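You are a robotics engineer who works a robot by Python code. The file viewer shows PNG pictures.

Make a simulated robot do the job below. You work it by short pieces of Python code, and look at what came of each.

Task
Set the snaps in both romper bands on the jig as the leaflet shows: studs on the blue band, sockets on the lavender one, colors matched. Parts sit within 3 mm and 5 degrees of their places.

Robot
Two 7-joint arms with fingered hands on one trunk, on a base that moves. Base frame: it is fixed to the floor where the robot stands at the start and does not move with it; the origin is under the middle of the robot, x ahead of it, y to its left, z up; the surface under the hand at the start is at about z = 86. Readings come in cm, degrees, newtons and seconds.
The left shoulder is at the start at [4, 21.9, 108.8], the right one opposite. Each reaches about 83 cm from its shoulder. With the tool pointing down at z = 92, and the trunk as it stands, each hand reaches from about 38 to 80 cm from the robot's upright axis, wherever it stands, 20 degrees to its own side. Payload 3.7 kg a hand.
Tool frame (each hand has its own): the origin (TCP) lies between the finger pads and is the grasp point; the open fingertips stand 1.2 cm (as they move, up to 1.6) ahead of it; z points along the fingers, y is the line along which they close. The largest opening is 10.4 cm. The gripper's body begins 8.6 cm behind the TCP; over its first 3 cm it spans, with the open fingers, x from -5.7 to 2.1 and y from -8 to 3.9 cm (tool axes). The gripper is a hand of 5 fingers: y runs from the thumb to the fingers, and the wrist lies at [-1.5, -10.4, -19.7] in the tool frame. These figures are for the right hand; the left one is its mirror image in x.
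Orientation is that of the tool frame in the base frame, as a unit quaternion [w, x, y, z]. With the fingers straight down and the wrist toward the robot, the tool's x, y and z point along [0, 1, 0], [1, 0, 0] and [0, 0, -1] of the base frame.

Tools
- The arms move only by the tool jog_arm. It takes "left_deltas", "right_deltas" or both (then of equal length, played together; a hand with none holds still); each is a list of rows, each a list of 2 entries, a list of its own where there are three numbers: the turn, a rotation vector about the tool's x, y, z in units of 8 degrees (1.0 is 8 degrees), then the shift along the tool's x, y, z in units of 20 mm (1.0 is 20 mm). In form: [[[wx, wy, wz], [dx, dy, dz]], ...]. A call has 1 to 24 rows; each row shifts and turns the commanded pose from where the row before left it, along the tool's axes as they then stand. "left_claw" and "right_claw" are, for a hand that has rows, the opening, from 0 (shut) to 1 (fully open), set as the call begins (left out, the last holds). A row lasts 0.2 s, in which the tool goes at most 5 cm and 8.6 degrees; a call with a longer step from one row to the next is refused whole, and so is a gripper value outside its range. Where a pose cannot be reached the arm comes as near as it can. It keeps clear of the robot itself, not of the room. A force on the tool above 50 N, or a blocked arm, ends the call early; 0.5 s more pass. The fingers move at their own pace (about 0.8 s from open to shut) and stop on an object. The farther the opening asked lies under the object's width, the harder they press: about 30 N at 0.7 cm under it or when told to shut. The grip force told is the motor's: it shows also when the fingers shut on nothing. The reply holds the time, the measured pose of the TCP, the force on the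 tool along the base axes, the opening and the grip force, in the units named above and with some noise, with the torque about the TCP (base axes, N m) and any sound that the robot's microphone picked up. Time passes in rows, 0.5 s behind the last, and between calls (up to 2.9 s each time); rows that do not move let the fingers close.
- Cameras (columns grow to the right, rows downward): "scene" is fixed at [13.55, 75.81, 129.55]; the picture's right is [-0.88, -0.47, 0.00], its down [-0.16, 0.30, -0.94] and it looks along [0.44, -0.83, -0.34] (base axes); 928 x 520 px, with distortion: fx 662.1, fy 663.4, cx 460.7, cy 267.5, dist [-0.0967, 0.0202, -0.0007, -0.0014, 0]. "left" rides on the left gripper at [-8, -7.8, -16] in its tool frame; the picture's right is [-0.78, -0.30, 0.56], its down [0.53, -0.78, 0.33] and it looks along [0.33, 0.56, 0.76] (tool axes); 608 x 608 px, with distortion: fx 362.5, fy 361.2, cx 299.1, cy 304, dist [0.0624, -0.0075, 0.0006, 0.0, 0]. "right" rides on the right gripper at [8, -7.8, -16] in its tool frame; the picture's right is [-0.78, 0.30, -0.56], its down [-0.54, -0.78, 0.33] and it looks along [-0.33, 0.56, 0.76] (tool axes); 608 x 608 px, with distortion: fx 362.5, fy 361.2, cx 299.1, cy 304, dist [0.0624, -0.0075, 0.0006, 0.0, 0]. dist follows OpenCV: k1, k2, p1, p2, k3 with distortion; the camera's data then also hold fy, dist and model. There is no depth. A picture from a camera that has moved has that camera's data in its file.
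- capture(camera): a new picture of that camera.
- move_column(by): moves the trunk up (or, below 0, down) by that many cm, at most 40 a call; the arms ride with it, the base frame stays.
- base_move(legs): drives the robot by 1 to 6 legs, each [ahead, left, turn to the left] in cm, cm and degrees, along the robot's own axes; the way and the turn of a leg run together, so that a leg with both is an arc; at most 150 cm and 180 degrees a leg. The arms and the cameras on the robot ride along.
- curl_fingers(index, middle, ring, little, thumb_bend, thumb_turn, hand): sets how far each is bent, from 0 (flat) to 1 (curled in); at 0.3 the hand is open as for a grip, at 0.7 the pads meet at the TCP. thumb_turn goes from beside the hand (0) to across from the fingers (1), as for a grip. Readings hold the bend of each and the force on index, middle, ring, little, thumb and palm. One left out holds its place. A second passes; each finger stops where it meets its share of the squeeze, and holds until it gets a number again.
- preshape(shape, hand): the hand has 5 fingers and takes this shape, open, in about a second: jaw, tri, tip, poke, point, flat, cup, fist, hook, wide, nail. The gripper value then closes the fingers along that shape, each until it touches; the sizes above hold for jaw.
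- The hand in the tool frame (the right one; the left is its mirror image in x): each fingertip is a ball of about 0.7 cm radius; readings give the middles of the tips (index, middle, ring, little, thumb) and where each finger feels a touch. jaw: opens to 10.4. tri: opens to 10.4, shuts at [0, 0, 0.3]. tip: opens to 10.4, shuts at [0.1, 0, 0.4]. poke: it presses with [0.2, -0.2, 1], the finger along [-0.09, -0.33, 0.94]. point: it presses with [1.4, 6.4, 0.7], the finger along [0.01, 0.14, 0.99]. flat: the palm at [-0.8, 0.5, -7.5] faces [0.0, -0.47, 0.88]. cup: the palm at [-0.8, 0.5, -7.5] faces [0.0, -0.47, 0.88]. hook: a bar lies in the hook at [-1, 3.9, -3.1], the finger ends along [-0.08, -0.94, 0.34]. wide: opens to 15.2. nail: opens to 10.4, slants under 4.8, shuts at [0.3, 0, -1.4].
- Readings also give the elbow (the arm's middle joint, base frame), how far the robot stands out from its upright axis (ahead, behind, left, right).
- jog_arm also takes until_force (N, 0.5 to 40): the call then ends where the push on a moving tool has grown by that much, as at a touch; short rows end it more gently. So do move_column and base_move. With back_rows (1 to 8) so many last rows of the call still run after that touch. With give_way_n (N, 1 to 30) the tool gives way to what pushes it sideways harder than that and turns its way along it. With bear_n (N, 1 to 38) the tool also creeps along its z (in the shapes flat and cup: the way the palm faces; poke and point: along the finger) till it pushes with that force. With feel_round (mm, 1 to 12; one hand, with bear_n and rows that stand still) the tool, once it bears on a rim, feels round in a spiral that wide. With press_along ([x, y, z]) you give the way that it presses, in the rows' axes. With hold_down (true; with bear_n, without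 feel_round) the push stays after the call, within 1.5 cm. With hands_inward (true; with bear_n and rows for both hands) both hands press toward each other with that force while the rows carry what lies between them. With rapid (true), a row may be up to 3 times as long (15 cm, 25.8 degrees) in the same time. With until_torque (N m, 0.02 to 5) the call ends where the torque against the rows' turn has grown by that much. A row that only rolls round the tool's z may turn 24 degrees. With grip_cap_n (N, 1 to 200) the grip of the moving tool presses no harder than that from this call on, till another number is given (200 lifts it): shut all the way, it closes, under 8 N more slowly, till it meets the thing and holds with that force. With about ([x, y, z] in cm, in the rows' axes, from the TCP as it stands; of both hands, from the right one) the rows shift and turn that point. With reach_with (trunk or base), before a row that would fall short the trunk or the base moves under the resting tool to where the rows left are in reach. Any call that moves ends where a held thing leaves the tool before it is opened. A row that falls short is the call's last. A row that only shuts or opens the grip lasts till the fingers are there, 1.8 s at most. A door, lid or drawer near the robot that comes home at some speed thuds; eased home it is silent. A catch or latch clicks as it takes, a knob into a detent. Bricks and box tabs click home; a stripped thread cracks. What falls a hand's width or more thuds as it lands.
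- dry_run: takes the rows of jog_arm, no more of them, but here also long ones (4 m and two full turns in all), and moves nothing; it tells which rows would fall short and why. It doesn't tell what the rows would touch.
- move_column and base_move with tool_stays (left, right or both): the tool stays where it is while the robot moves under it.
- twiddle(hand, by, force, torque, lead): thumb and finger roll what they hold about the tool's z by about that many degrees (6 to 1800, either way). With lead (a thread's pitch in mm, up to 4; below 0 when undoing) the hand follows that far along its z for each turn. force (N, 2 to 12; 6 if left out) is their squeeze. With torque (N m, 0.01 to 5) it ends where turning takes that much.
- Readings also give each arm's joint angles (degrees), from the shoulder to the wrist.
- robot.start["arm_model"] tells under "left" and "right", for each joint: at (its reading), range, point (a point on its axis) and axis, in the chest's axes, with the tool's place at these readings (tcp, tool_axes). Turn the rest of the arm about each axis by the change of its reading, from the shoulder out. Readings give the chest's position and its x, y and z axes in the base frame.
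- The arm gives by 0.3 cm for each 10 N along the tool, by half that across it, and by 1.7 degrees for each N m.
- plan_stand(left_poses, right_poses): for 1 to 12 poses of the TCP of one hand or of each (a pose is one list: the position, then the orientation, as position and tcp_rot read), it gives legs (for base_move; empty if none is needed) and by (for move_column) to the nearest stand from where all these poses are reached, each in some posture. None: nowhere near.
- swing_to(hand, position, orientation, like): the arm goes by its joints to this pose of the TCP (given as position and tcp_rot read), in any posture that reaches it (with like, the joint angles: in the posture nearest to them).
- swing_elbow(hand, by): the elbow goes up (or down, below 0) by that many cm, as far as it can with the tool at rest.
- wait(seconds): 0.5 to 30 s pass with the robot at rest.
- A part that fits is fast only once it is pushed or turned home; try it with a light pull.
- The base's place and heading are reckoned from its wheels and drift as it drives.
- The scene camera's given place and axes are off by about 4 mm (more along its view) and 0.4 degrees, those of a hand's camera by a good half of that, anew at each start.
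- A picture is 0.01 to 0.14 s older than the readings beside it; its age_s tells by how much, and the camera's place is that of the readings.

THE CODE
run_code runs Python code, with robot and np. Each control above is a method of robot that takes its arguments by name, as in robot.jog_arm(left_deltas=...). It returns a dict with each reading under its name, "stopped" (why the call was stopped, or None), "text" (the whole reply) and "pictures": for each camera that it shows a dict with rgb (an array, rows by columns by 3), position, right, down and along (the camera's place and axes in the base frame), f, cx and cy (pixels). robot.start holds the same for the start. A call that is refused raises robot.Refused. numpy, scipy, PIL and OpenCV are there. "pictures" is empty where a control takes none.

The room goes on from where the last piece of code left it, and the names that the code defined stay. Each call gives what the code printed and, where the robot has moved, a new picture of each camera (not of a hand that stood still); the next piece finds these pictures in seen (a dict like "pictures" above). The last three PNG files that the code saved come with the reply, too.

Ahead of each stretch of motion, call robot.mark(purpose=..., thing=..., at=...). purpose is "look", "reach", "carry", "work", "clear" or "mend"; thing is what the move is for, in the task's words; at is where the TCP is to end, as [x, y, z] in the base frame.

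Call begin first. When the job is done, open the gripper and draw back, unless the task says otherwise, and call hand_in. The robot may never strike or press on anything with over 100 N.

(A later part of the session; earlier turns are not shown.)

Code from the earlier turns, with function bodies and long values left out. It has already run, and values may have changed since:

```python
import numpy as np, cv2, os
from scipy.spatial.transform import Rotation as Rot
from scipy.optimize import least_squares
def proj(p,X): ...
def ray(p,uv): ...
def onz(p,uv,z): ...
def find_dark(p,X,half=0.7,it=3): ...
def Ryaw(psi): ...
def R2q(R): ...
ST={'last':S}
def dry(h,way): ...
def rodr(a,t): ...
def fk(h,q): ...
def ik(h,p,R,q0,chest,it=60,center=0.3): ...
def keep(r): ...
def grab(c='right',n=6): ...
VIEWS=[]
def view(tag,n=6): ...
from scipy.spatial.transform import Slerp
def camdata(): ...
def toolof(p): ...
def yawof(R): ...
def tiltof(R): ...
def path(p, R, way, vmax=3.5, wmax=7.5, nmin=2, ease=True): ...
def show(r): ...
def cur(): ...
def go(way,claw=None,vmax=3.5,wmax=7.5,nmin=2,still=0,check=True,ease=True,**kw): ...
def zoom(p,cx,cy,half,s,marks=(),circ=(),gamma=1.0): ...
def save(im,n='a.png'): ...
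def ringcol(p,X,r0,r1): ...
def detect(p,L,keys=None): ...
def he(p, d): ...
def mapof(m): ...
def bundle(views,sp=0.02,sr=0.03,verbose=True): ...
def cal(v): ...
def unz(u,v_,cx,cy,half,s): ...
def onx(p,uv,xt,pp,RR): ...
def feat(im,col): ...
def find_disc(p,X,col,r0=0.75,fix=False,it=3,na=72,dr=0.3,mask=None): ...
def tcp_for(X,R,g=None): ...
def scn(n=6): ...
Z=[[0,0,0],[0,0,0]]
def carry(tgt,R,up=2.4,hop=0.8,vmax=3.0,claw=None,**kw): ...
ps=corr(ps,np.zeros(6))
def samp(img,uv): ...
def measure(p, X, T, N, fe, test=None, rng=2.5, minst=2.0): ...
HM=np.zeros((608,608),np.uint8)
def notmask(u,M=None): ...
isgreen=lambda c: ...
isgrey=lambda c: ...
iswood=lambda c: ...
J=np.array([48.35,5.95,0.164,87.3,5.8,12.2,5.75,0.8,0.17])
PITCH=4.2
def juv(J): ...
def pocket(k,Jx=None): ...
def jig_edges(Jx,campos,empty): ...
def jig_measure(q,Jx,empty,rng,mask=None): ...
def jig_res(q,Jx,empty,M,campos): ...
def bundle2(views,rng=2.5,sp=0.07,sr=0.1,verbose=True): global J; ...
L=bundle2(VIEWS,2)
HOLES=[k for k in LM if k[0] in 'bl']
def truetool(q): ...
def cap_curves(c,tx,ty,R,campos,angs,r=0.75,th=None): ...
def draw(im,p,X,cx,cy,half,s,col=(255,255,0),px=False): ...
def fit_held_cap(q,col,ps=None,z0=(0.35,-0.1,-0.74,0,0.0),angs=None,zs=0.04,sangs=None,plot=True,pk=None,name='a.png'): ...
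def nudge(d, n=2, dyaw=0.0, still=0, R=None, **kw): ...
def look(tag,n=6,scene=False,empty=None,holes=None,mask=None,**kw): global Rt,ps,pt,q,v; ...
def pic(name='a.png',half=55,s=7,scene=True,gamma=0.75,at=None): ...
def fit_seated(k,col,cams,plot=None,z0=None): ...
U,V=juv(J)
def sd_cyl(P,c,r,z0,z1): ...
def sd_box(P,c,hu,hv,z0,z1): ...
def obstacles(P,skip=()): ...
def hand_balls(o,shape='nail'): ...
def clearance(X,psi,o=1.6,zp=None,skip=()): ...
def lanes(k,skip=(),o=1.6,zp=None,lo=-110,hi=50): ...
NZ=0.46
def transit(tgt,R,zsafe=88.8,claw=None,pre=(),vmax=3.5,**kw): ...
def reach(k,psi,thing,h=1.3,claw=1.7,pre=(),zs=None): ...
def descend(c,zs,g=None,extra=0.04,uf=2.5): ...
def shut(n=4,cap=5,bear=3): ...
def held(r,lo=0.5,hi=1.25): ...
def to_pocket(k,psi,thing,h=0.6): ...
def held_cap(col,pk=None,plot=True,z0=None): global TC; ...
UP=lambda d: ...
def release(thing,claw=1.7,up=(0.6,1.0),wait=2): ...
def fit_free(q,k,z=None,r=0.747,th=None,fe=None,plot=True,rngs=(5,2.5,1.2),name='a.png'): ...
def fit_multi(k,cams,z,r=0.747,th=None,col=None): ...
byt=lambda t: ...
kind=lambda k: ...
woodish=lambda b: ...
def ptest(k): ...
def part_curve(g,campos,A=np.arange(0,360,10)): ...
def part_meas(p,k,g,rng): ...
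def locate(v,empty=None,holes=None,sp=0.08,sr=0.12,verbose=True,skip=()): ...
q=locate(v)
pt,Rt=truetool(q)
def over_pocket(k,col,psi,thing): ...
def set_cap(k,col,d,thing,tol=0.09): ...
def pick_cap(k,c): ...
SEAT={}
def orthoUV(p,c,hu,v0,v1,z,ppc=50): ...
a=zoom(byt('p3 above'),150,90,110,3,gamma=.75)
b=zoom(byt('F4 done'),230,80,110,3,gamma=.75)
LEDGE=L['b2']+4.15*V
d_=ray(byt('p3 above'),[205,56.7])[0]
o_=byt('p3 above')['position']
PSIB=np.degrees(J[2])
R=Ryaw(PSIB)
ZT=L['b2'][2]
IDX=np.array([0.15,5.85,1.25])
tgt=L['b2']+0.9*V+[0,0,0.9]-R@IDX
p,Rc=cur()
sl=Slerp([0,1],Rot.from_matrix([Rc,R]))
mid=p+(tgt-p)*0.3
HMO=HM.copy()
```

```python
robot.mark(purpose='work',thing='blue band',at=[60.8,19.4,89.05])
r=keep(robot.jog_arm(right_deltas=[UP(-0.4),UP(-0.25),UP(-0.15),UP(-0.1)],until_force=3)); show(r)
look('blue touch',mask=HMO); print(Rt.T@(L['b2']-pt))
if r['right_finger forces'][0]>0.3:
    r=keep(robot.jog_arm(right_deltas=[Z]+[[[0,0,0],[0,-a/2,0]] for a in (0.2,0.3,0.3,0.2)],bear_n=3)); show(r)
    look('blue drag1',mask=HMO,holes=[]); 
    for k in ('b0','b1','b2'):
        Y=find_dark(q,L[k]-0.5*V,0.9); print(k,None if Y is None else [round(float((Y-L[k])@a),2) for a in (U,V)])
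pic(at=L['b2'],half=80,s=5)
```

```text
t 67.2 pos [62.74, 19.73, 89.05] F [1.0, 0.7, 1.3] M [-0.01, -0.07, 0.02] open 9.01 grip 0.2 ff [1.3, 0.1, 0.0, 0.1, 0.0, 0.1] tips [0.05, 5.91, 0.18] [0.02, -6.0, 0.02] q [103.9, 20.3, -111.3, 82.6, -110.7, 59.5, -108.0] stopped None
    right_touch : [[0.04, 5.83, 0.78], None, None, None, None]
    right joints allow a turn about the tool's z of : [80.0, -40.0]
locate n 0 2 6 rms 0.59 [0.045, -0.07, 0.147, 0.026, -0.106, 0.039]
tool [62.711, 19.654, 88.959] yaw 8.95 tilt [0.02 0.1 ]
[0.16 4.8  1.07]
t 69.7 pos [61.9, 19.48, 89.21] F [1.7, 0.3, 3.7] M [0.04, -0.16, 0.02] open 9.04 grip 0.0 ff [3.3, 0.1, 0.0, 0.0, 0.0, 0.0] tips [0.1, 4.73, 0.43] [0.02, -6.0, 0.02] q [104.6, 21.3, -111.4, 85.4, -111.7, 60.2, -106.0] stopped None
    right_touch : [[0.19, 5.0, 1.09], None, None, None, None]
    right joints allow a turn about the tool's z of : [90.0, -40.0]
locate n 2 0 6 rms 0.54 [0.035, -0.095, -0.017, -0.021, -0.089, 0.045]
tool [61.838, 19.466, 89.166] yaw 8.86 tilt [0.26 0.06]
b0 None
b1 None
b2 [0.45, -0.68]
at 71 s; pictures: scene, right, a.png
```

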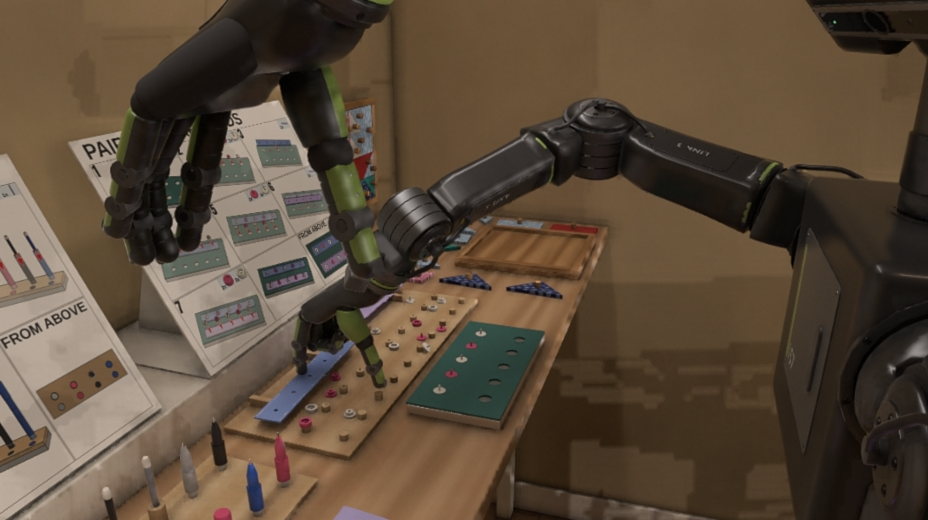

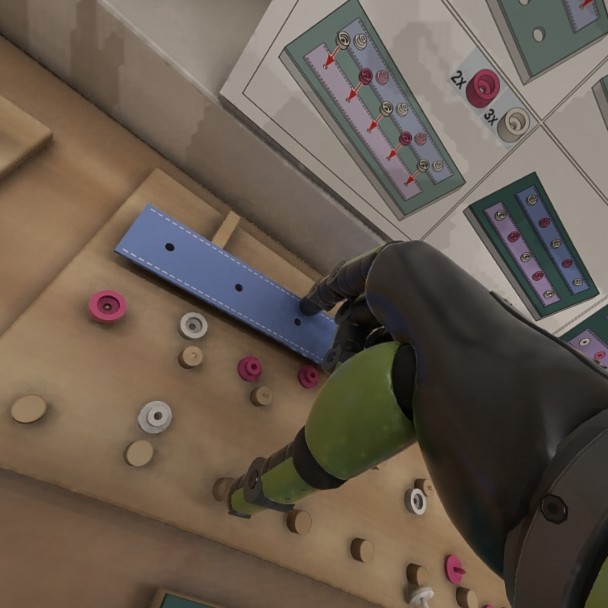

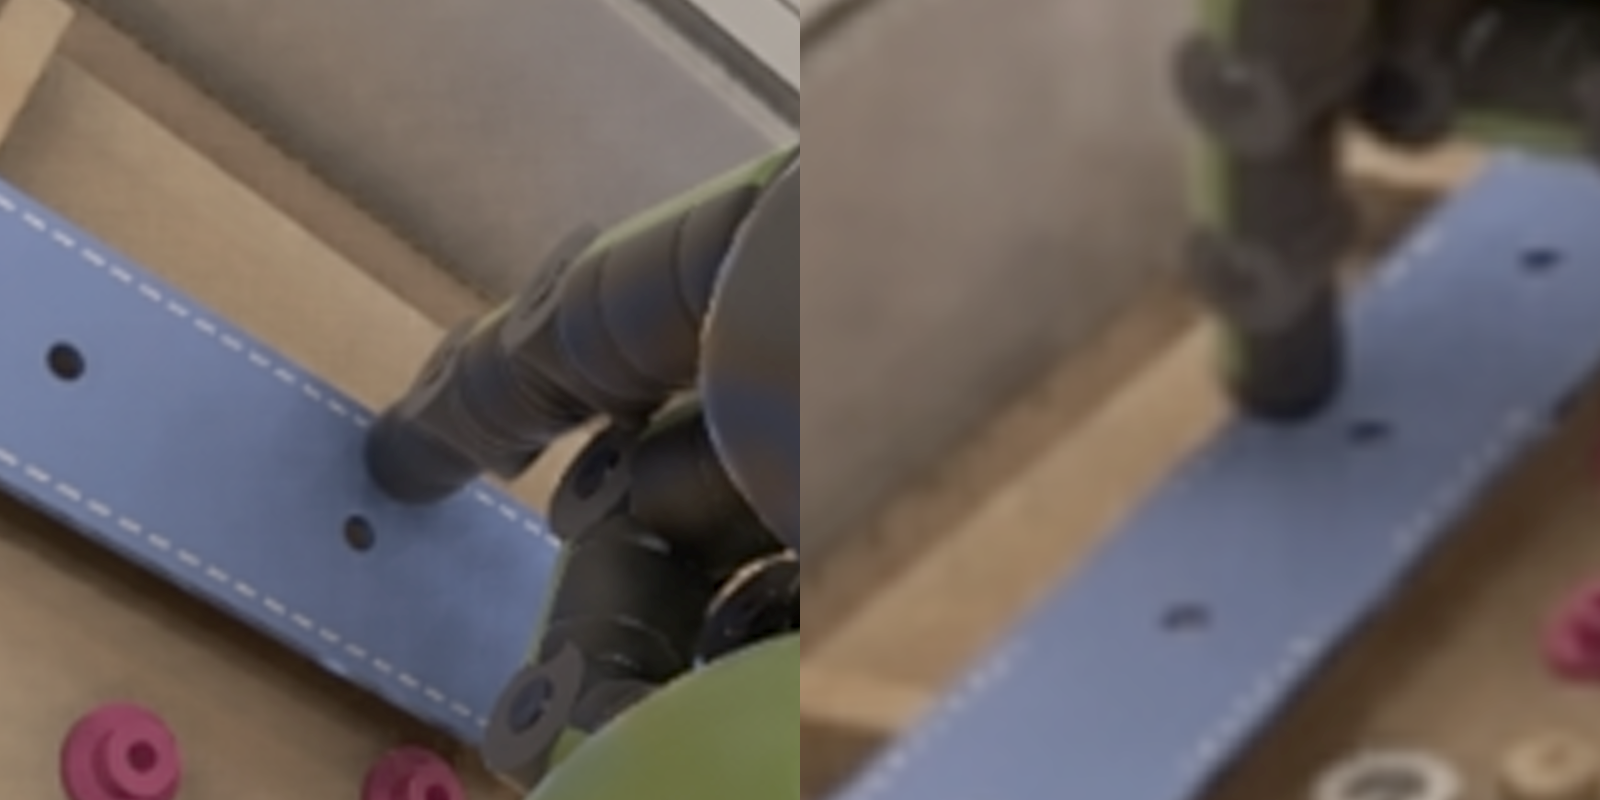

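```python
for k,uv in (('b0',(170,247)),('b1',(238,288)),('b2',(297,322))):
    Y=find_dark(q,onz(q,uv,ZT)[0],0.55); print(k,[round(float((Y-L[k])@a),3) for a in (U,V)])
save(np.vstack([orthoUV(q,L['b2'],13,-6,5,87.89),orthoUV(scn(),L['b2'],13,-6,5,87.89)]),'a.png')
print(ST['last']['text'])
# block ends
for vv,nm in ((byt('p2 above'),'p2'),(byt('w3 above'),'w3')):
    pass
```

```text
b0 [0.107, -2.541]
b1 [0.096, -2.287]
b2 [0.076, -2.03]
t: 69.7
left_position: [38.72, 51.42, 118.34]
left_tcp_rot: [0.001, 0.652, 0.759, -0.001]
left_wrist_force: [0.8, 0.6, 0.2]
left_moment: [0.02, 0.0, 0.0]
left_opening: 10.37
left_finger_force: 0.1
left_shape: jaw
left_bend: [0.3, 0.3, 0.3, 0.3, 0.3, 0.97]
left_finger forces: [0.1, 0.0, 0.0, 0.0, 0.0, 0.0]
left_fingertips: [[-0.54, 5.8, 0.33], [1.22, 5.86, 0.38], [2.8, 6.0, -0.01], [4.16, 5.72, -1.9], [0.0, -5.92, 0.11]]
left_joint angles: [-3.6, 133.4, 33.5, 102.7, 119.1, -69.7, 34.4]
left_elbow: [1.68, 61.45, 131.56]
right_position: [61.9, 19.48, 89.21]
right_tcp_rot: [0.001, 0.651, 0.759, 0.003]
right_wrist_force: [1.7, 0.3, 3.7]
right_moment: [0.04, -0.16, 0.02]
right_opening: 9.04
right_finger_force: 0.0
right_shape: nail
right_bend: [0.38, 0.93, 0.95, 0.96, 0.35, 0.98]
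right_finger forces: [3.3, 0.1, 0.0, 0.0, 0.0, 0.0]
right_fingertips: [[0.1, 4.73, 0.43], [-0.99, -0.48, -4.65], [-2.51, -0.69, -5.51], [-3.62, -0.81, -6.23], [0.02, -6.0, 0.02]]
right_touch: [[0.19, 5.0, 1.09], -, -, -, -]
right_joint angles: [104.6, 21.3, -111.4, 85.4, -111.7, 60.2, -106.0]
right_elbow: [39.12, -9.42, 115.69]
right joints allow a turn about the tool's z of: [90.0, -40.0]
trunk travel left (down, up): [-32.4, 14.7]
robot x, y, heading: [1.34, 16.92, 8.9]
stands out: [65.8, 38.7, 52.3, 39.0]
chest position: [1.42, 16.9, 108.8]
chest axes: [[0.9884, 0.1518, -0.0012], [-0.1518, 0.9884, -0.001], [0.0011, 0.0012, 1.0]]
at 74 s; pictures: a.png
```

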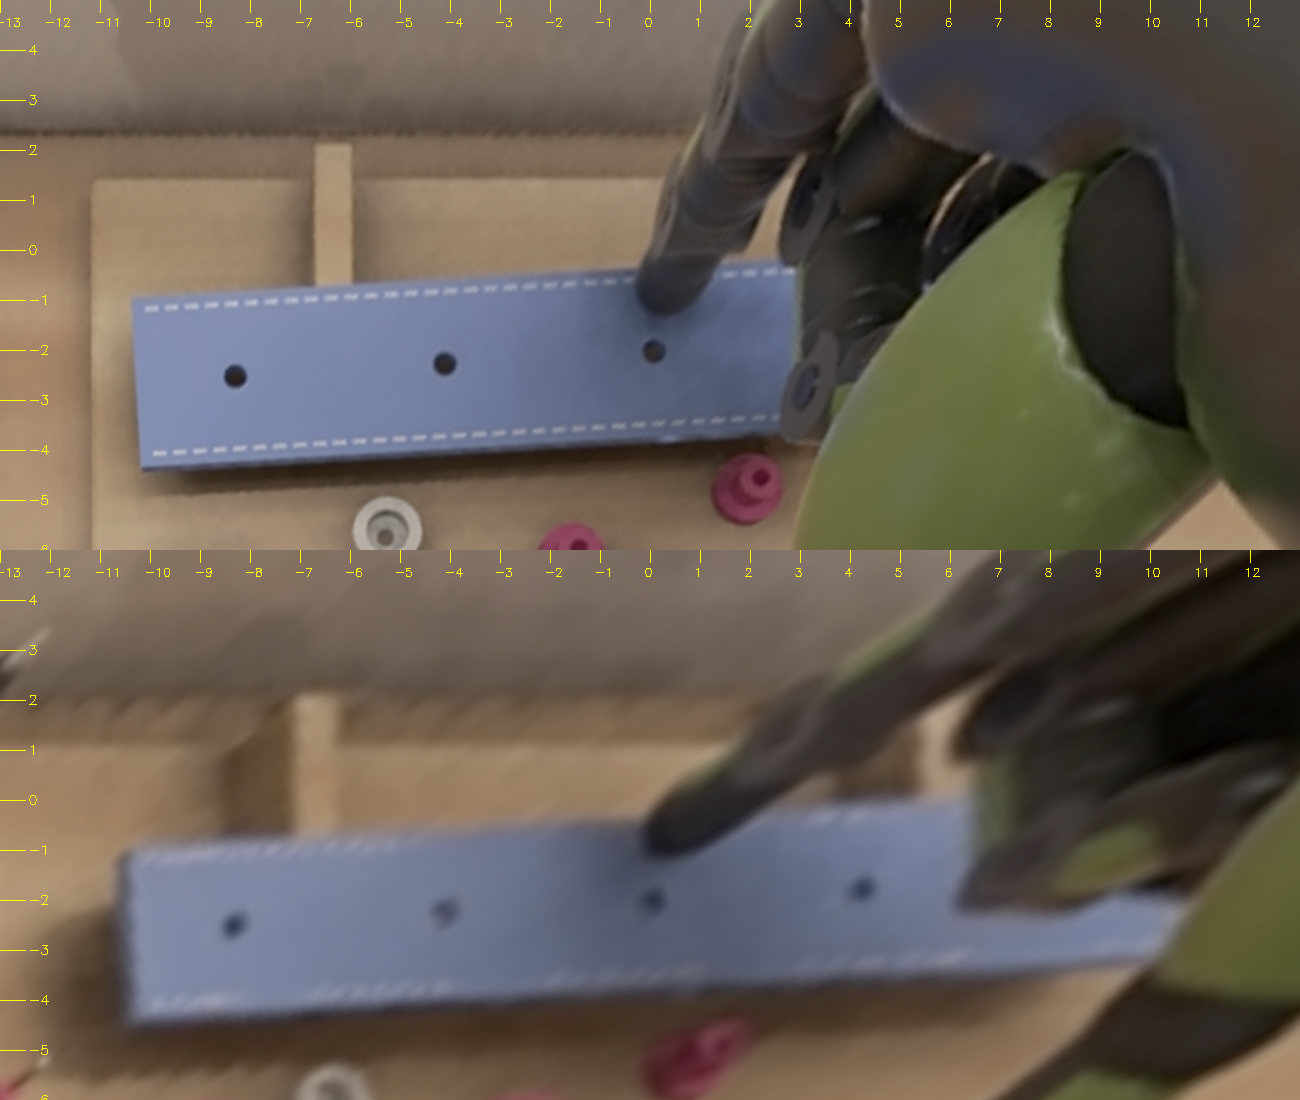

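```python
HOLES=[k for k in HOLES if k[0]=='l']
BC=L['b2']+0.076*U-2.03*V; BPSI=PSIB+3.48
R=Ryaw(BPSI); BG=np.array([0.30,-0.05,-NZ])
tgt=BC+[0,0,1.2]-R@BG
robot.mark(purpose='reach',thing='blue band',at=[float(a) for a in tgt-[0,0,1.5]])
r=keep(robot.jog_arm(right_deltas=[[[0,0,0],[0,0.05,-0.35]],[[0,0,0],[0,0.25,-0.4]]])); show(r)
r=go([(tgt+[0,0,1.8]-0.25*V,R)],claw=3.5/10.4,vmax=2)
look('blue hover2',scene=True,mask=HMO); pic(at=BC+[0,0,2],half=80,s=5)
```

```text
t 75.0 pos [62.17, 19.52, 90.44] F [0.8, -0.2, 0.1] M [-0.03, -0.02, -0.02] open 9.03 grip 0.0 ff [0.0, 0.0, 0.0, 0.0, 0.1, 0.0] tips [0.01, 5.69, 0.17] [0.02, -6.0, 0.02] q [105.5, 21.0, -110.6, 83.9, -109.7, 60.9, -108.3] stopped None
    right joints allow a turn about the tool's z of : [90.0, -40.0]
t 76.3 pos [65.24, 19.81, 90.51] F [-0.7, 0.0, -0.4] M [0.0, 0.02, 0.0] open 4.17 grip 1.8 ff [0.0, 0.0, 0.1, 0.0, 0.0, 0.0] tips [0.08, 2.74, -1.24] [0.13, -2.73, -1.55] q [103.2, 19.2, -109.0, 74.5, -105.3, 57.1, -120.2] stopped None
    right joints allow a turn about the tool's z of : [80.0, -30.0]
locate n 0 0 7 rms 0.48 [-0.002, -0.071, 0.026, 0.042, -0.024, -0.071]
tool [65.304, 19.722, 90.396] yaw 12.73 tilt [-0.38  0.08]
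at 77 s; pictures: scene, right, a.png
```

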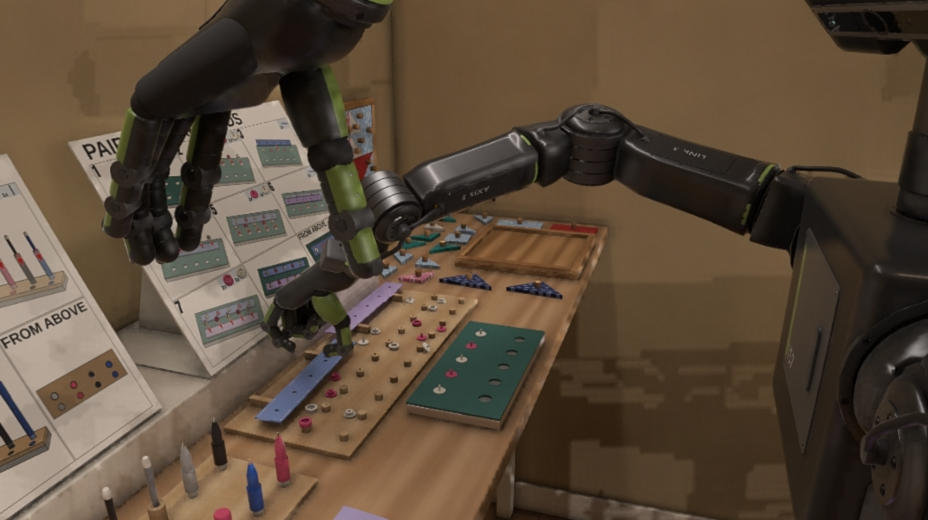

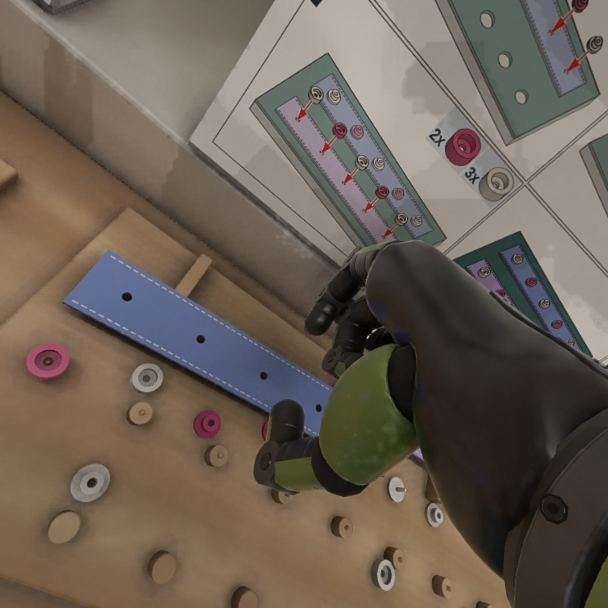

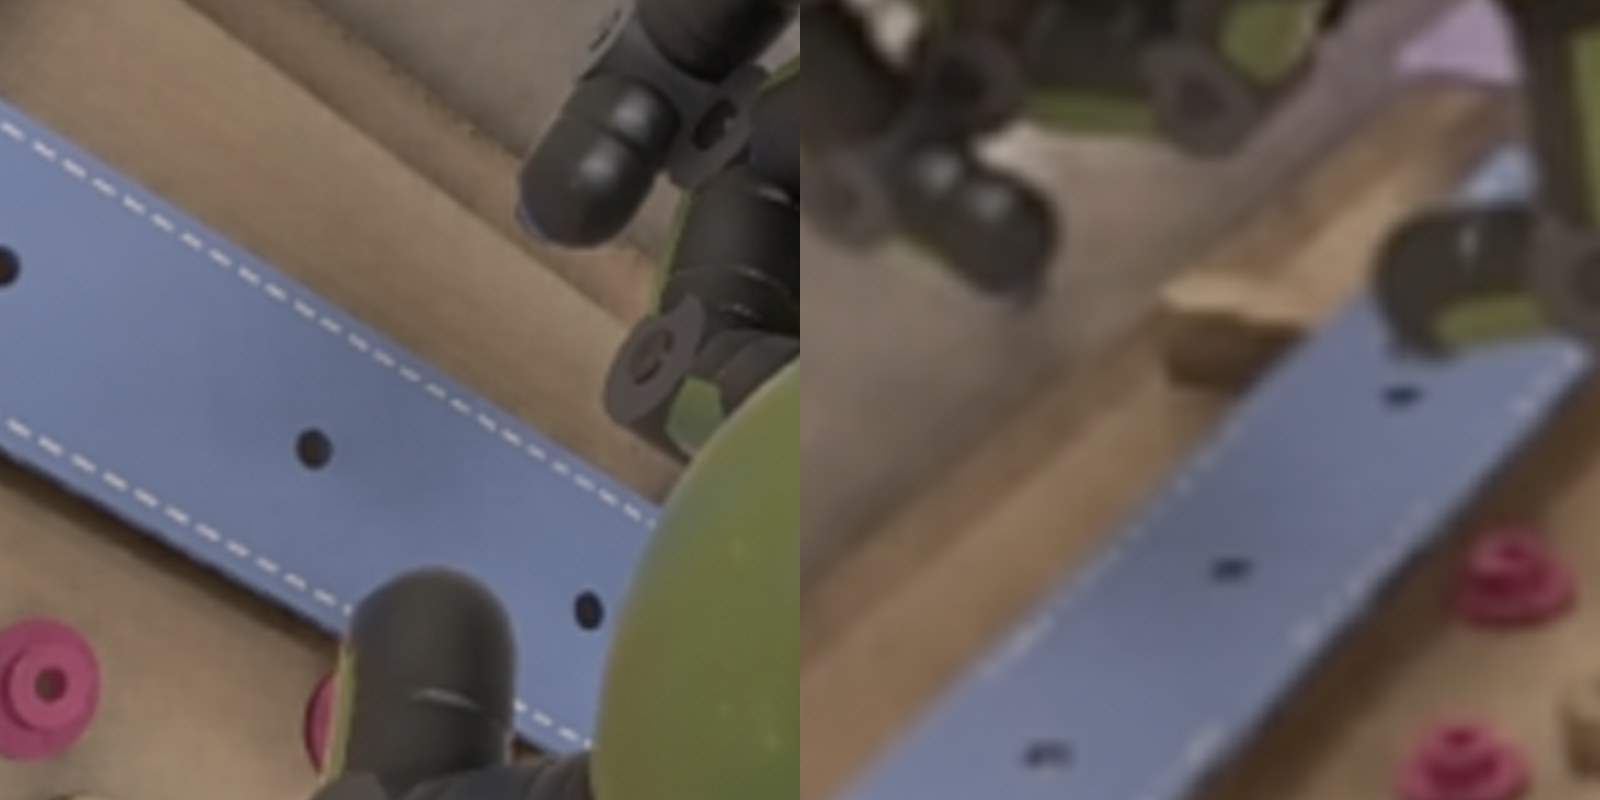

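```python
HR=0.235; BT=0.25
def band_frame(b):
    # b: x,y,z (middle of top face), yaw, pitch (right end up), roll (far edge up), degrees
    a=np.radians(b[3]); u=np.array([np.sin(a),-np.cos(a),0]); w=np.array([np.cos(a),np.sin(a),0]); M=np.c_[u,w,[0,0,1]]
    return M@Rot.from_euler('yx',[-b[4],b[5]],degrees=True).as_matrix()
def band_holes(b): return b[:3]+np.outer((np.arange(5)-2)*PITCH,band_frame(b)[:,0])
def band_curves(b):
    M=band_frame(b); u,w=M[:,0],M[:,1]; X=[];T=[];N=[];tag=[]
    an=np.arange(16)*2*np.pi/16; n=np.outer(np.cos(an),u)+np.outer(np.sin(an),w)
    for i,h in enumerate(band_holes(b)): X.append(h+HR*n); N.append(-n); T.append(np.cross(M[:,2],n)); tag+=[i]*16
    for sg,t in ((1,5),(-1,6)):
        s=np.linspace(-10.1,10.1,50); X.append(b[:3]+np.outer(s,u)+sg*1.7*w); N.append(np.tile(sg*w,(50,1))); T.append(np.tile(u,(50,1))); tag+=[t]*50
    for sg,t in ((1,7),(-1,8)):
        s=np.linspace(-1.2,1.2,8); X.append(b[:3]+np.outer(s,w)+sg*10.4*u); N.append(np.tile(sg*u,(8,1))); T.append(np.tile(w,(8,1))); tag+=[t]*8
    return np.vstack(X),np.vstack(T),np.vstack(N),np.array(tag)
isband=lambda a:(a[:,2]>a[:,1]+12)&(a[:,2]>70)
def fit_band(b,q,ps=None,rngs=(4,2,1.3),plot=True,name='a.png',use_holes=range(5),prior=(3,3)):
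    b=np.array(b,float); b0=b.copy()
    for rng in rngs:
        X,T,N,tag=band_curves(b); m,n,ok=measure(q,X,T,N,'B',lambda a,c:isband(a)&(c[:,2]<0.85*a[:,2]),rng,3)
        vis=(N*(q['position']-X)).sum(1)/np.linalg.norm(q['position']-X,axis=1)
        wt=np.where(tag<5,1/0.35,np.where(vis<0,1/0.3,1/1.0)); ok&=(tag>4)|np.isin(tag,list(use_holes))
        so=[]
        if ps is not None:
            for i,h in enumerate(band_holes(b)):
                if i not in use_holes: continue
                Y=find_dark(ps,h-[0,0,0.0],0.6)
                if Y is not None and np.linalg.norm(Y-h)<0.45:
                    c_,o_=ringcol(ps,Y,0.55,0.75)
                    if isband(c_).all(): so.append((i,proj(ps,Y)[0]))
        def f(b):
            o=[(((proj(q,band_curves(b)[0])-m)*n).sum(1)*wt)[ok],(b[4:]-b0[4:])/prior]
            if so: o.append(((proj(ps,band_holes(b)[[i for i,_ in so]])-np.array([a for _,a in so]))/0.15).ravel())
            return np.concatenate(o)
        s=least_squares(f,b,loss='soft_l1',x_scale=[.1,.1,.1,1,1,1]); b=s.x
    sd=np.sqrt(np.diag(np.linalg.inv(s.jac.T@s.jac)))
    print('band',np.round(b,3).tolist(),'sd',np.round(sd,3).tolist(),'n',[int(ok[tag==t].sum()) for t in range(9)],'scene',[i for i,_ in so],'rms %.2f'%np.sqrt(np.mean(s.fun**2)))
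    if plot:
        u=proj(q,b[:3]-2.5*band_frame(b)[:,0])[0]; a=zoom(q,u[0],u[1],170,3.5,gamma=0.8); draw(a,q,band_curves(b)[0],u[0],u[1],170,3.5); draw(a,q,m[ok],u[0],u[1],170,3.5,(255,0,0),True); save(a,name)
    return b
b=fit_band(np.r_[BC,BPSI,0,0],q); b=fit_band(b,q,ps,rngs=(1.5,1.3))
print('from old centre',(b[:3]-L['b2'])@np.c_[U,V,[0,0,1]],'to stand',(LEDGE-b[:3])@V)
X=pt+Rt@[0.3,4,-3]; u=proj(ps,X)[0]; a=zoom(ps,u[0],u[1],45,11,gamma=0.7)
for y_ in (2,3,4,5,6,7):
    draw(a,ps,pt+np.array([[0.3,y_,z_] for z_ in np.arange(-8,0.1,0.5)])@Rt.T,u[0],u[1],45,11,(255,255,0) if y_!=6 else (255,0,0))
save(a,'b.png')
```

```text
band [65.334, 20.089, 87.867, 12.424, 0.081, 0.902] sd [0.007, 0.004, 0.012, 0.082, 0.171, 0.325] n [16, 16, 16, 16, 0, 37, 30, 0, 8] scene [] rms 0.51
band [65.334, 20.089, 87.871, 12.43, 0.071, 0.766] sd [0.006, 0.003, 0.009, 0.058, 0.108, 0.308] n [16, 16, 16, 16, 0, 37, 30, 0, 8] scene [0, 1, 2, 3] rms 0.56
from old centre [ 0.13 -2.14 -0.02] to stand 6.290674587150689
at 77 s; pictures: a.png, b.png
```

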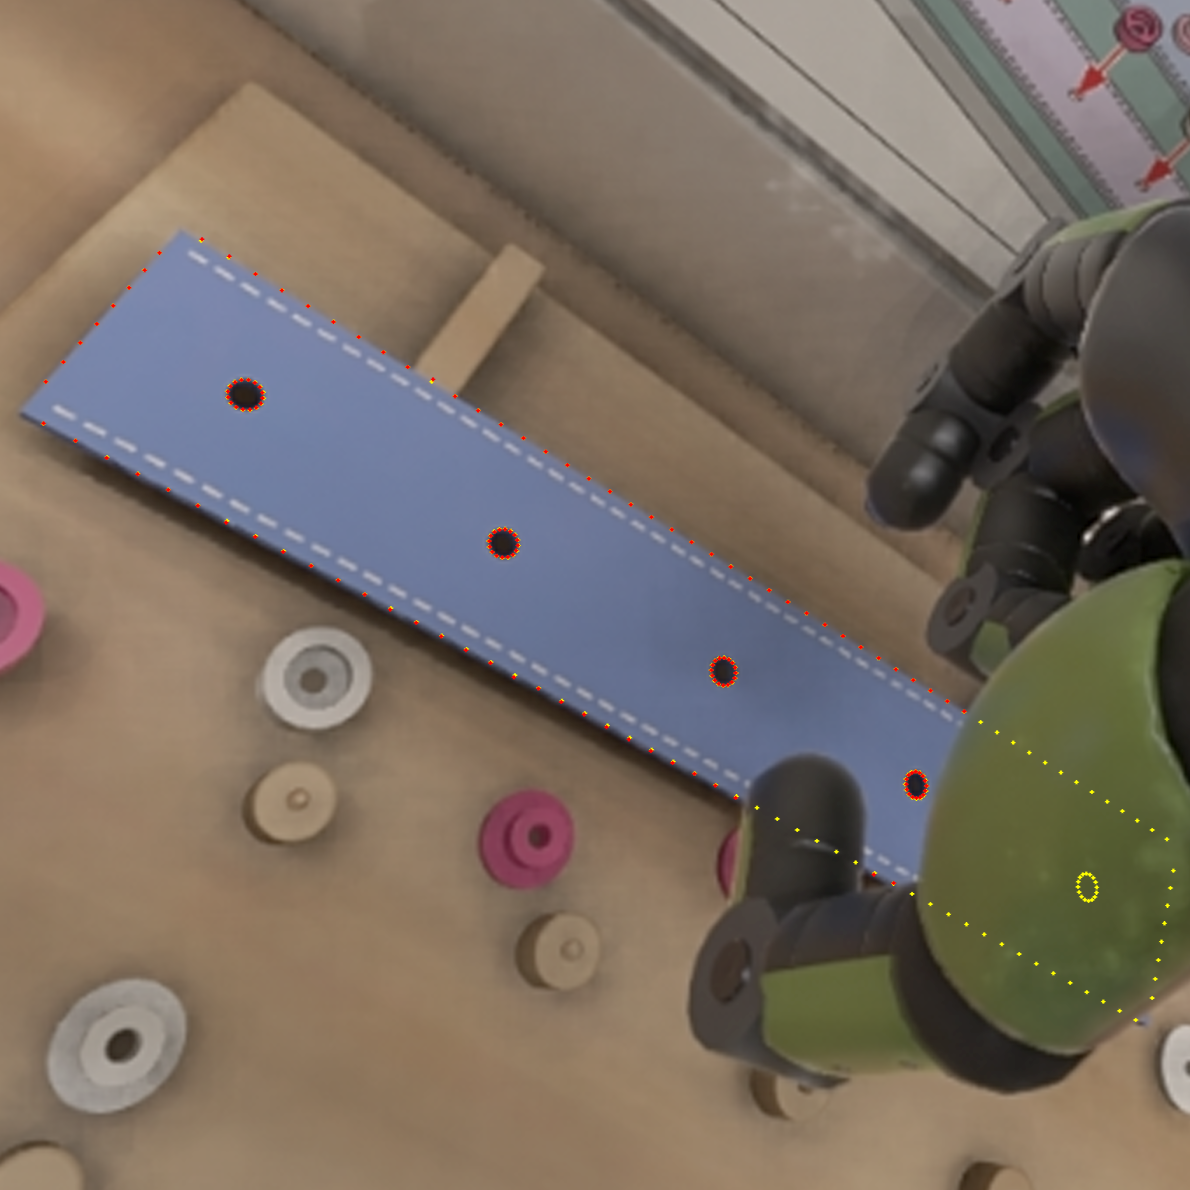

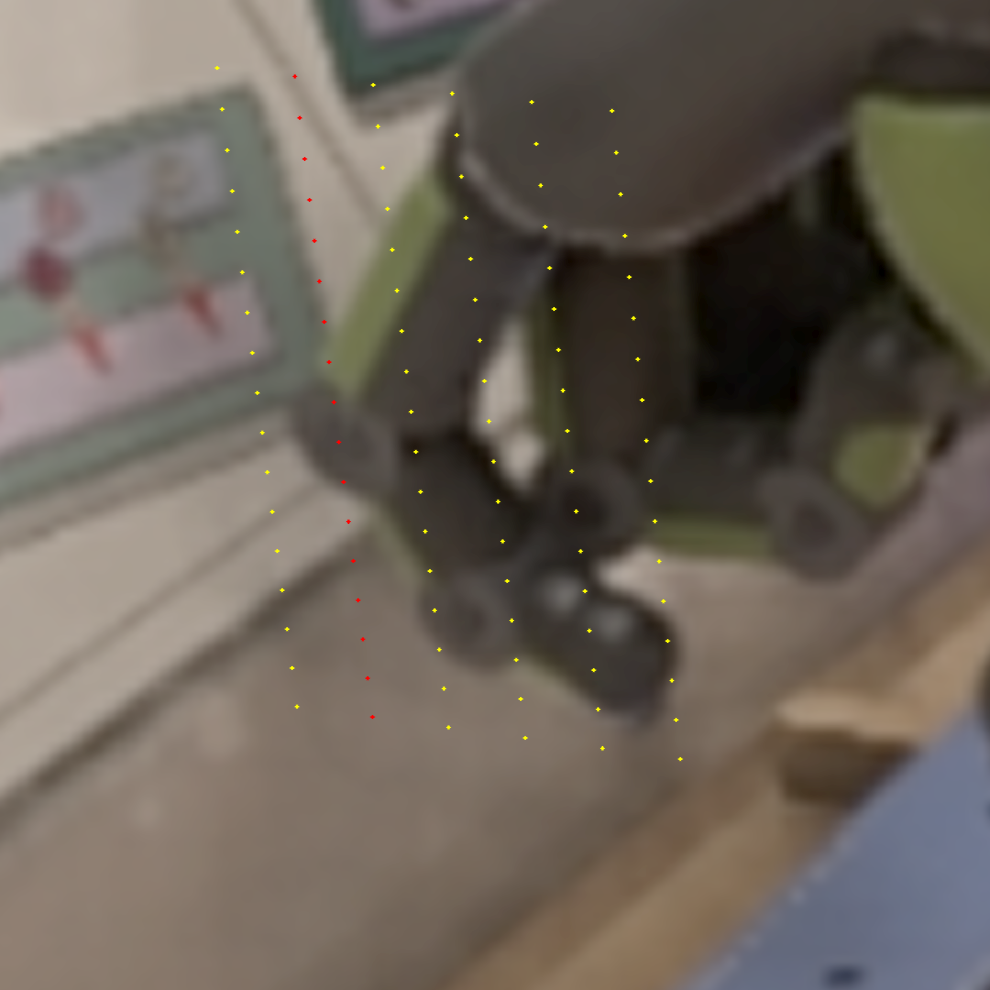

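```python
R=Ryaw(b[3]); BG=np.array([0.25,0.08,-0.76])
def goto(tp,R,**kw):
    # go so that the true (camera-located) tool pose becomes tp,R
    p,Rc=cur(); return go([(p+(tp-pt),R@Rt.T@Rc)],**kw)
r=goto(b[:3]+[0,0,0.75]-R@BG,R,vmax=1.0,until_force=3)
look('blue low',scene=True,mask=HMO); b=fit_band(b,q,ps,rngs=(2,1.3),plot=False); print('band in tool',Rt.T@(b[:3]-pt),b[3]-yawof(Rt)); pic(at=b[:3],half=60,s=6.5)
```

```text
t 78.1 pos [65.32, 19.8, 87.85] F [0.2, 0.2, 0.5] M [-0.01, 0.04, 0.0] open 3.44 grip 0.1 ff [0.0, 0.0, 0.1, 0.0, 0.0, 0.0] tips [0.11, 2.47, -1.28] [0.16, -2.51, -1.49] q [100.9, 18.9, -110.4, 74.8, -108.8, 55.2, -117.5] stopped None
    right joints allow a turn about the tool's z of : [80.0, -30.0]
locate n 0 0 6 rms 0.63 [0.108, -0.035, -0.014, 0.029, -0.083, 0.066]
tool [65.333, 19.785, 87.814] yaw 12.75 tilt [ 0.15 -0.23]
band [65.336, 20.094, 87.871, 12.449, 0.063, 0.425] sd [0.006, 0.003, 0.008, 0.057, 0.076, 0.256] n [16, 16, 16, 0, 0, 27, 31, 3, 8] scene [0, 1, 2, 3] rms 0.57
band in tool [ 0.3   0.07 -0.06] -0.3052249110208134
at 78 s; pictures: scene, right, a.png
```

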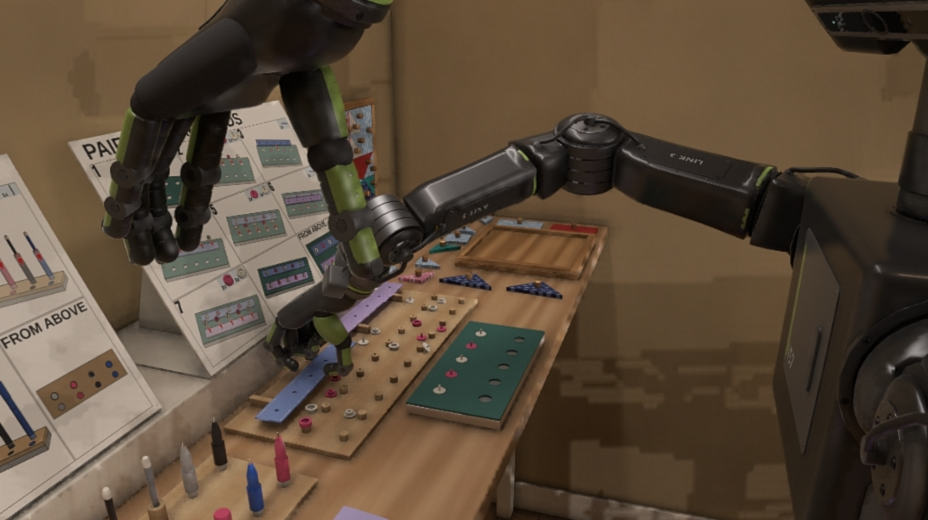

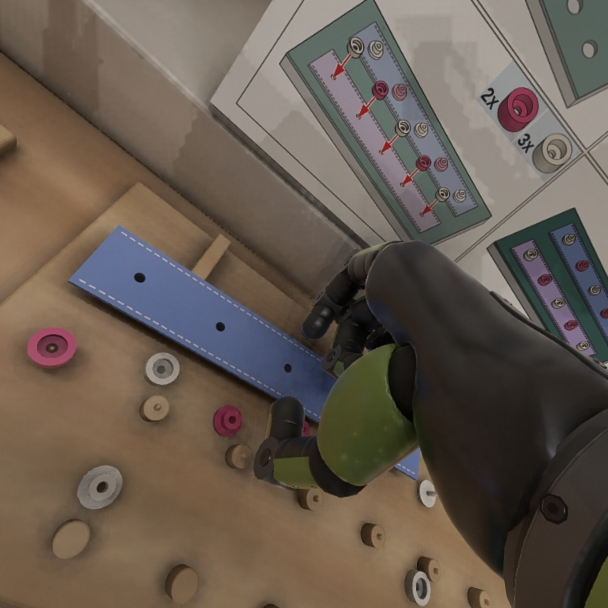

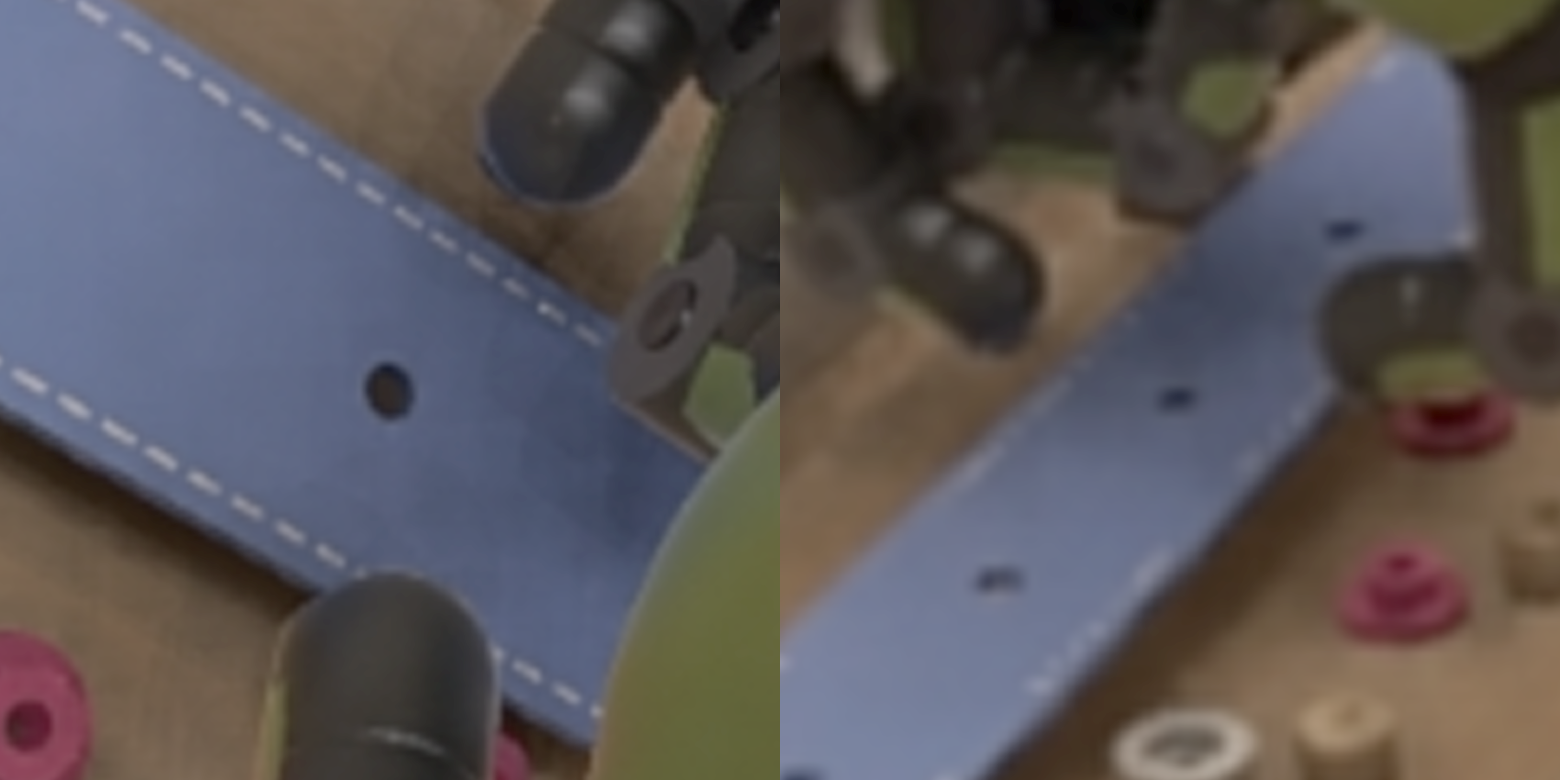

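```python
r=nudge(Rt@[0.09,0.0,0.68],n=2,until_force=3)
look('blue down',scene=True,mask=HMO); b=fit_band(b,q,ps,rngs=(2,1.3),plot=False); t=Rt.T@(b[:3]-pt); print('band in tool',t,b[3]-yawof(Rt))
if -0.9<t[2]<-0.68 and abs(t[0]-0.2)<0.2 and max(r['right_finger forces'])<0.5:
    r=keep(robot.jog_arm(right_deltas=[Z]*5,right_claw=0,grip_cap_n=7)); show(r)
    look('blue shut',scene=True,mask=HMO); b=fit_band(b,q,ps,rngs=(4,2,1.3),plot=False); t=Rt.T@(b[:3]-pt); print('band in tool',t,b[3]-yawof(Rt))
pic(at=b[:3],half=60,s=6.5)
```

```text
t 79.7 pos [65.28, 19.8, 87.34] F [0.2, -0.2, 0.8] M [-0.01, 0.02, 0.01] open 3.44 grip 0.0 ff [0.0, 0.0, 0.0, 0.0, 0.1, 0.0] tips [0.11, 2.47, -1.28] [0.16, -2.51, -1.49] q [100.4, 18.7, -110.7, 74.7, -109.3, 54.7, -117.0] stopped None
    right joints allow a turn about the tool's z of : [70.0, -30.0]
locate n 0 0 4 rms 0.54 [0.082, -0.032, -0.091, -0.048, -0.096, 0.009]
tool [65.35, 19.861, 87.263] yaw 12.77 tilt [ 0.23 -0.16]
band [65.349, 20.093, 87.867, 12.587, -0.273, 0.578] sd [0.007, 0.003, 0.01, 0.073, 0.117, 0.255] n [16, 16, 16, 0, 0, 26, 30, 1, 8] scene [0, 1, 3] rms 0.56
band in tool [ 0.22  0.05 -0.6 ] -0.17852768305644773
at 80 s; pictures: scene, right, a.png
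```

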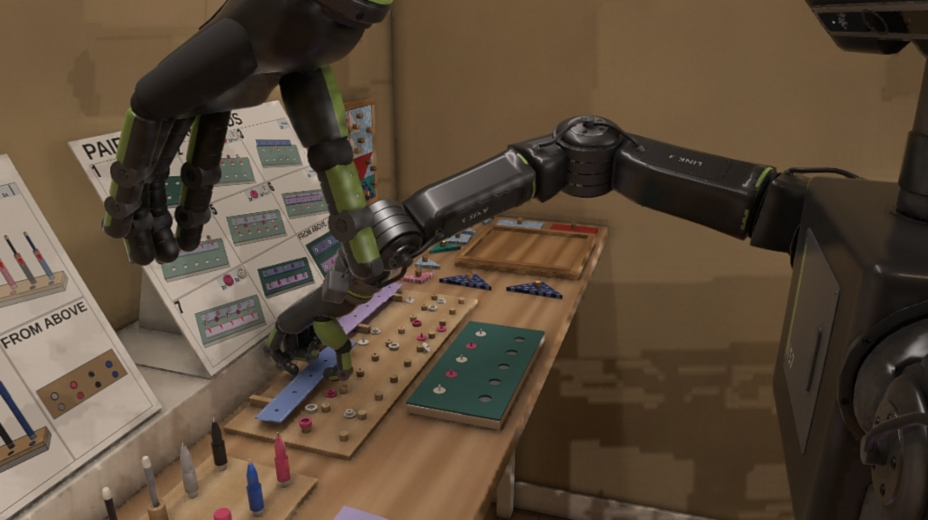

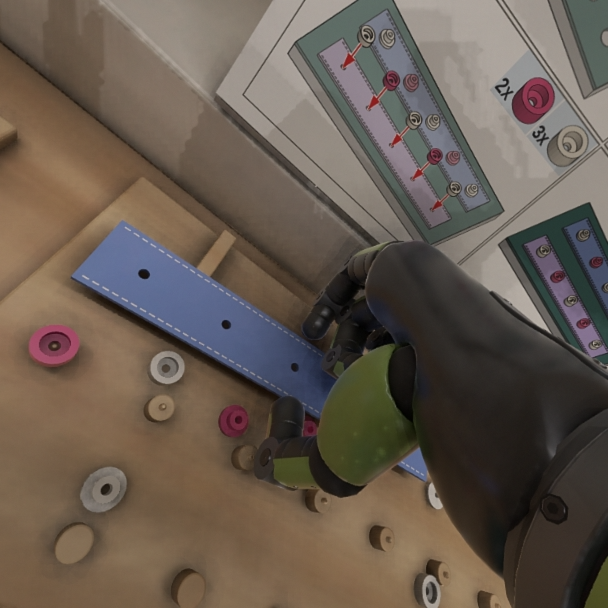

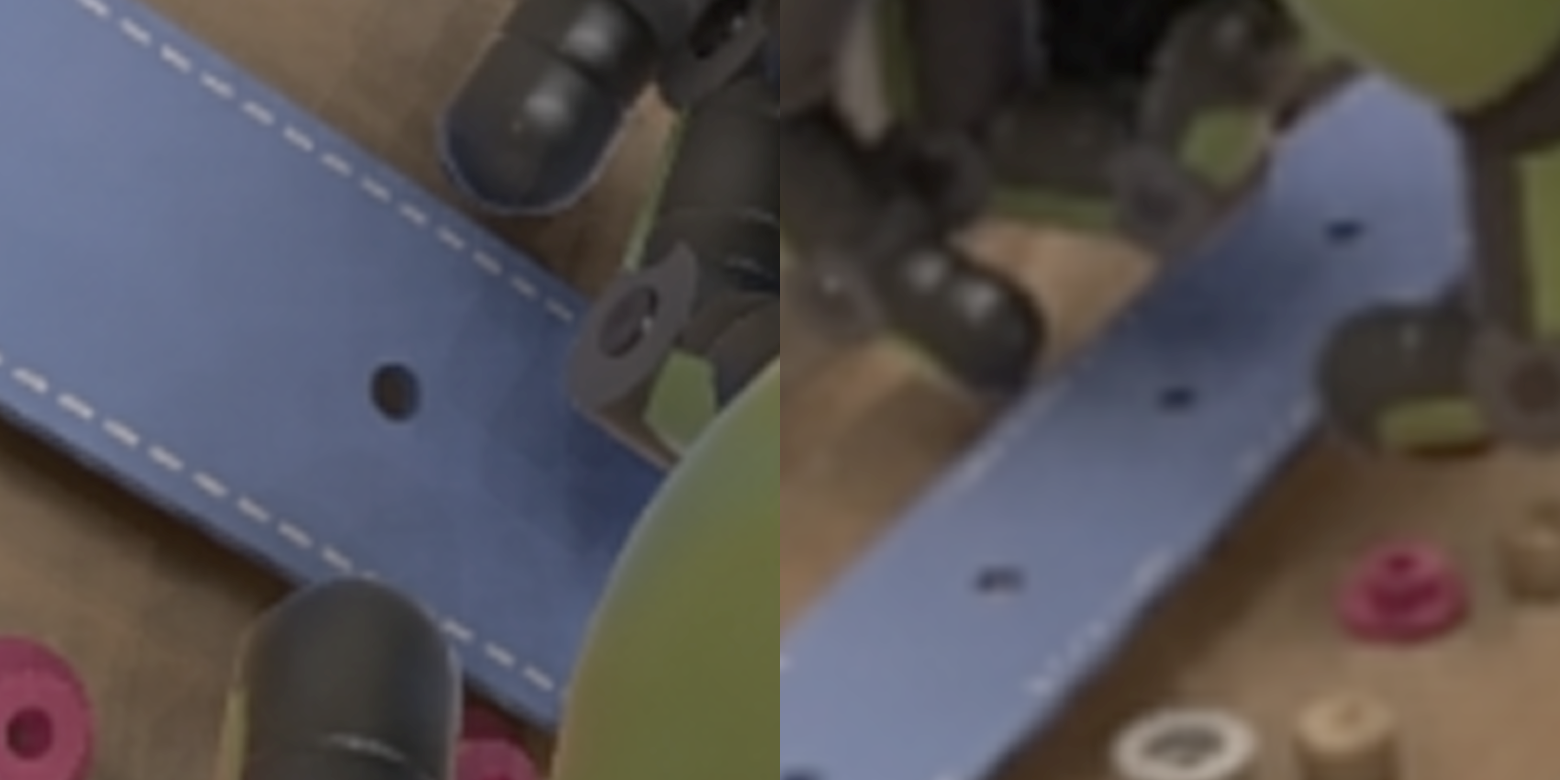

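```python
r=nudge(Rt@[0.0,0.07,0.16],n=1,until_force=3)
look('blue down',scene=True,mask=HMO); b=fit_band(b,q,ps,rngs=(2,1.3),plot=False); t=Rt.T@(b[:3]-pt); print('band in tool',t,b[3]-yawof(Rt))
if -0.92<t[2]<-0.68 and abs(t[0]-0.2)<0.2 and max(r['right_finger forces'])<0.5:
    r=keep(robot.jog_arm(right_deltas=[Z]*5,right_claw=0,grip_cap_n=7)); show(r)
    look('blue shut',scene=True,mask=HMO); b=fit_band(b,q,ps,rngs=(4,2,1.3),plot=False); t=Rt.T@(b[:3]-pt); print('band in tool',t,b[3]-yawof(Rt))
pic(at=b[:3],half=60,s=6.5)
```

```text
t 80.4 pos [65.28, 20.01, 87.07] F [0.5, -0.1, -0.5] M [-0.02, 0.04, 0.01] open 3.44 grip 0.0 ff [0.1, 0.0, 0.0, 0.1, 0.0, 0.1] tips [0.11, 2.47, -1.28] [0.16, -2.51, -1.49] q [100.1, 18.5, -110.7, 74.4, -109.5, 54.6, -116.9] stopped None
    right joints allow a turn about the tool's z of : [70.0, -30.0]
locate n 0 0 4 rms 0.52 [-0.022, -0.022, -0.004, -0.057, -0.002, 0.018]
tool [65.377, 19.95, 87.063] yaw 12.73 tilt [ 0.13 -0.32]
band [65.35, 20.096, 87.854, 12.601, -0.153, 0.351] sd [0.007, 0.003, 0.011, 0.072, 0.118, 0.247] n [16, 16, 16, 0, 0, 25, 33, 1, 8] scene [0, 1, 3] rms 0.57
band in tool [ 0.14  0.01 -0.79] -0.1342642394033895
t 81.9 pos [65.27, 19.9, 87.18] F [-0.3, -0.4, 1.2] M [0.02, 0.0, 0.01] open 2.86 grip 5.5 ff [5.9, 0.0, 0.1, 0.1, 5.8, 0.0] tips [0.2, 2.13, -1.36] [0.25, -2.25, -1.42] q [100.2, 18.5, -110.7, 74.3, -109.4, 54.6, -117.1] stopped None
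    right_mean force : [-0.17, -0.04, 0.91]
    right_touch : [[0.04, 1.75, -1.03], None, None, None, [0.29, -1.7, -1.01]]
    right joints allow a turn about the tool's z of : [70.0, -30.0]
locate n 0 0 4 rms 0.59 [0.044, -0.068, 0.012, -0.101, -0.105, 0.033]
tool [65.402, 19.919, 87.162] yaw 12.68 tilt [ 0.19 -0.27]
band [65.378, 20.092, 87.878, 12.579, 0.072, 0.574] sd [0.007, 0.003, 0.009, 0.06, 0.085, 0.253] n [16, 16, 16, 0, 0, 24, 31, 1, 8] scene [0, 1, 3] rms 0.49
band in tool [ 0.17  0.02 -0.72] -0.09856196139465823
at 82 s; pictures: scene, right, a.png
```

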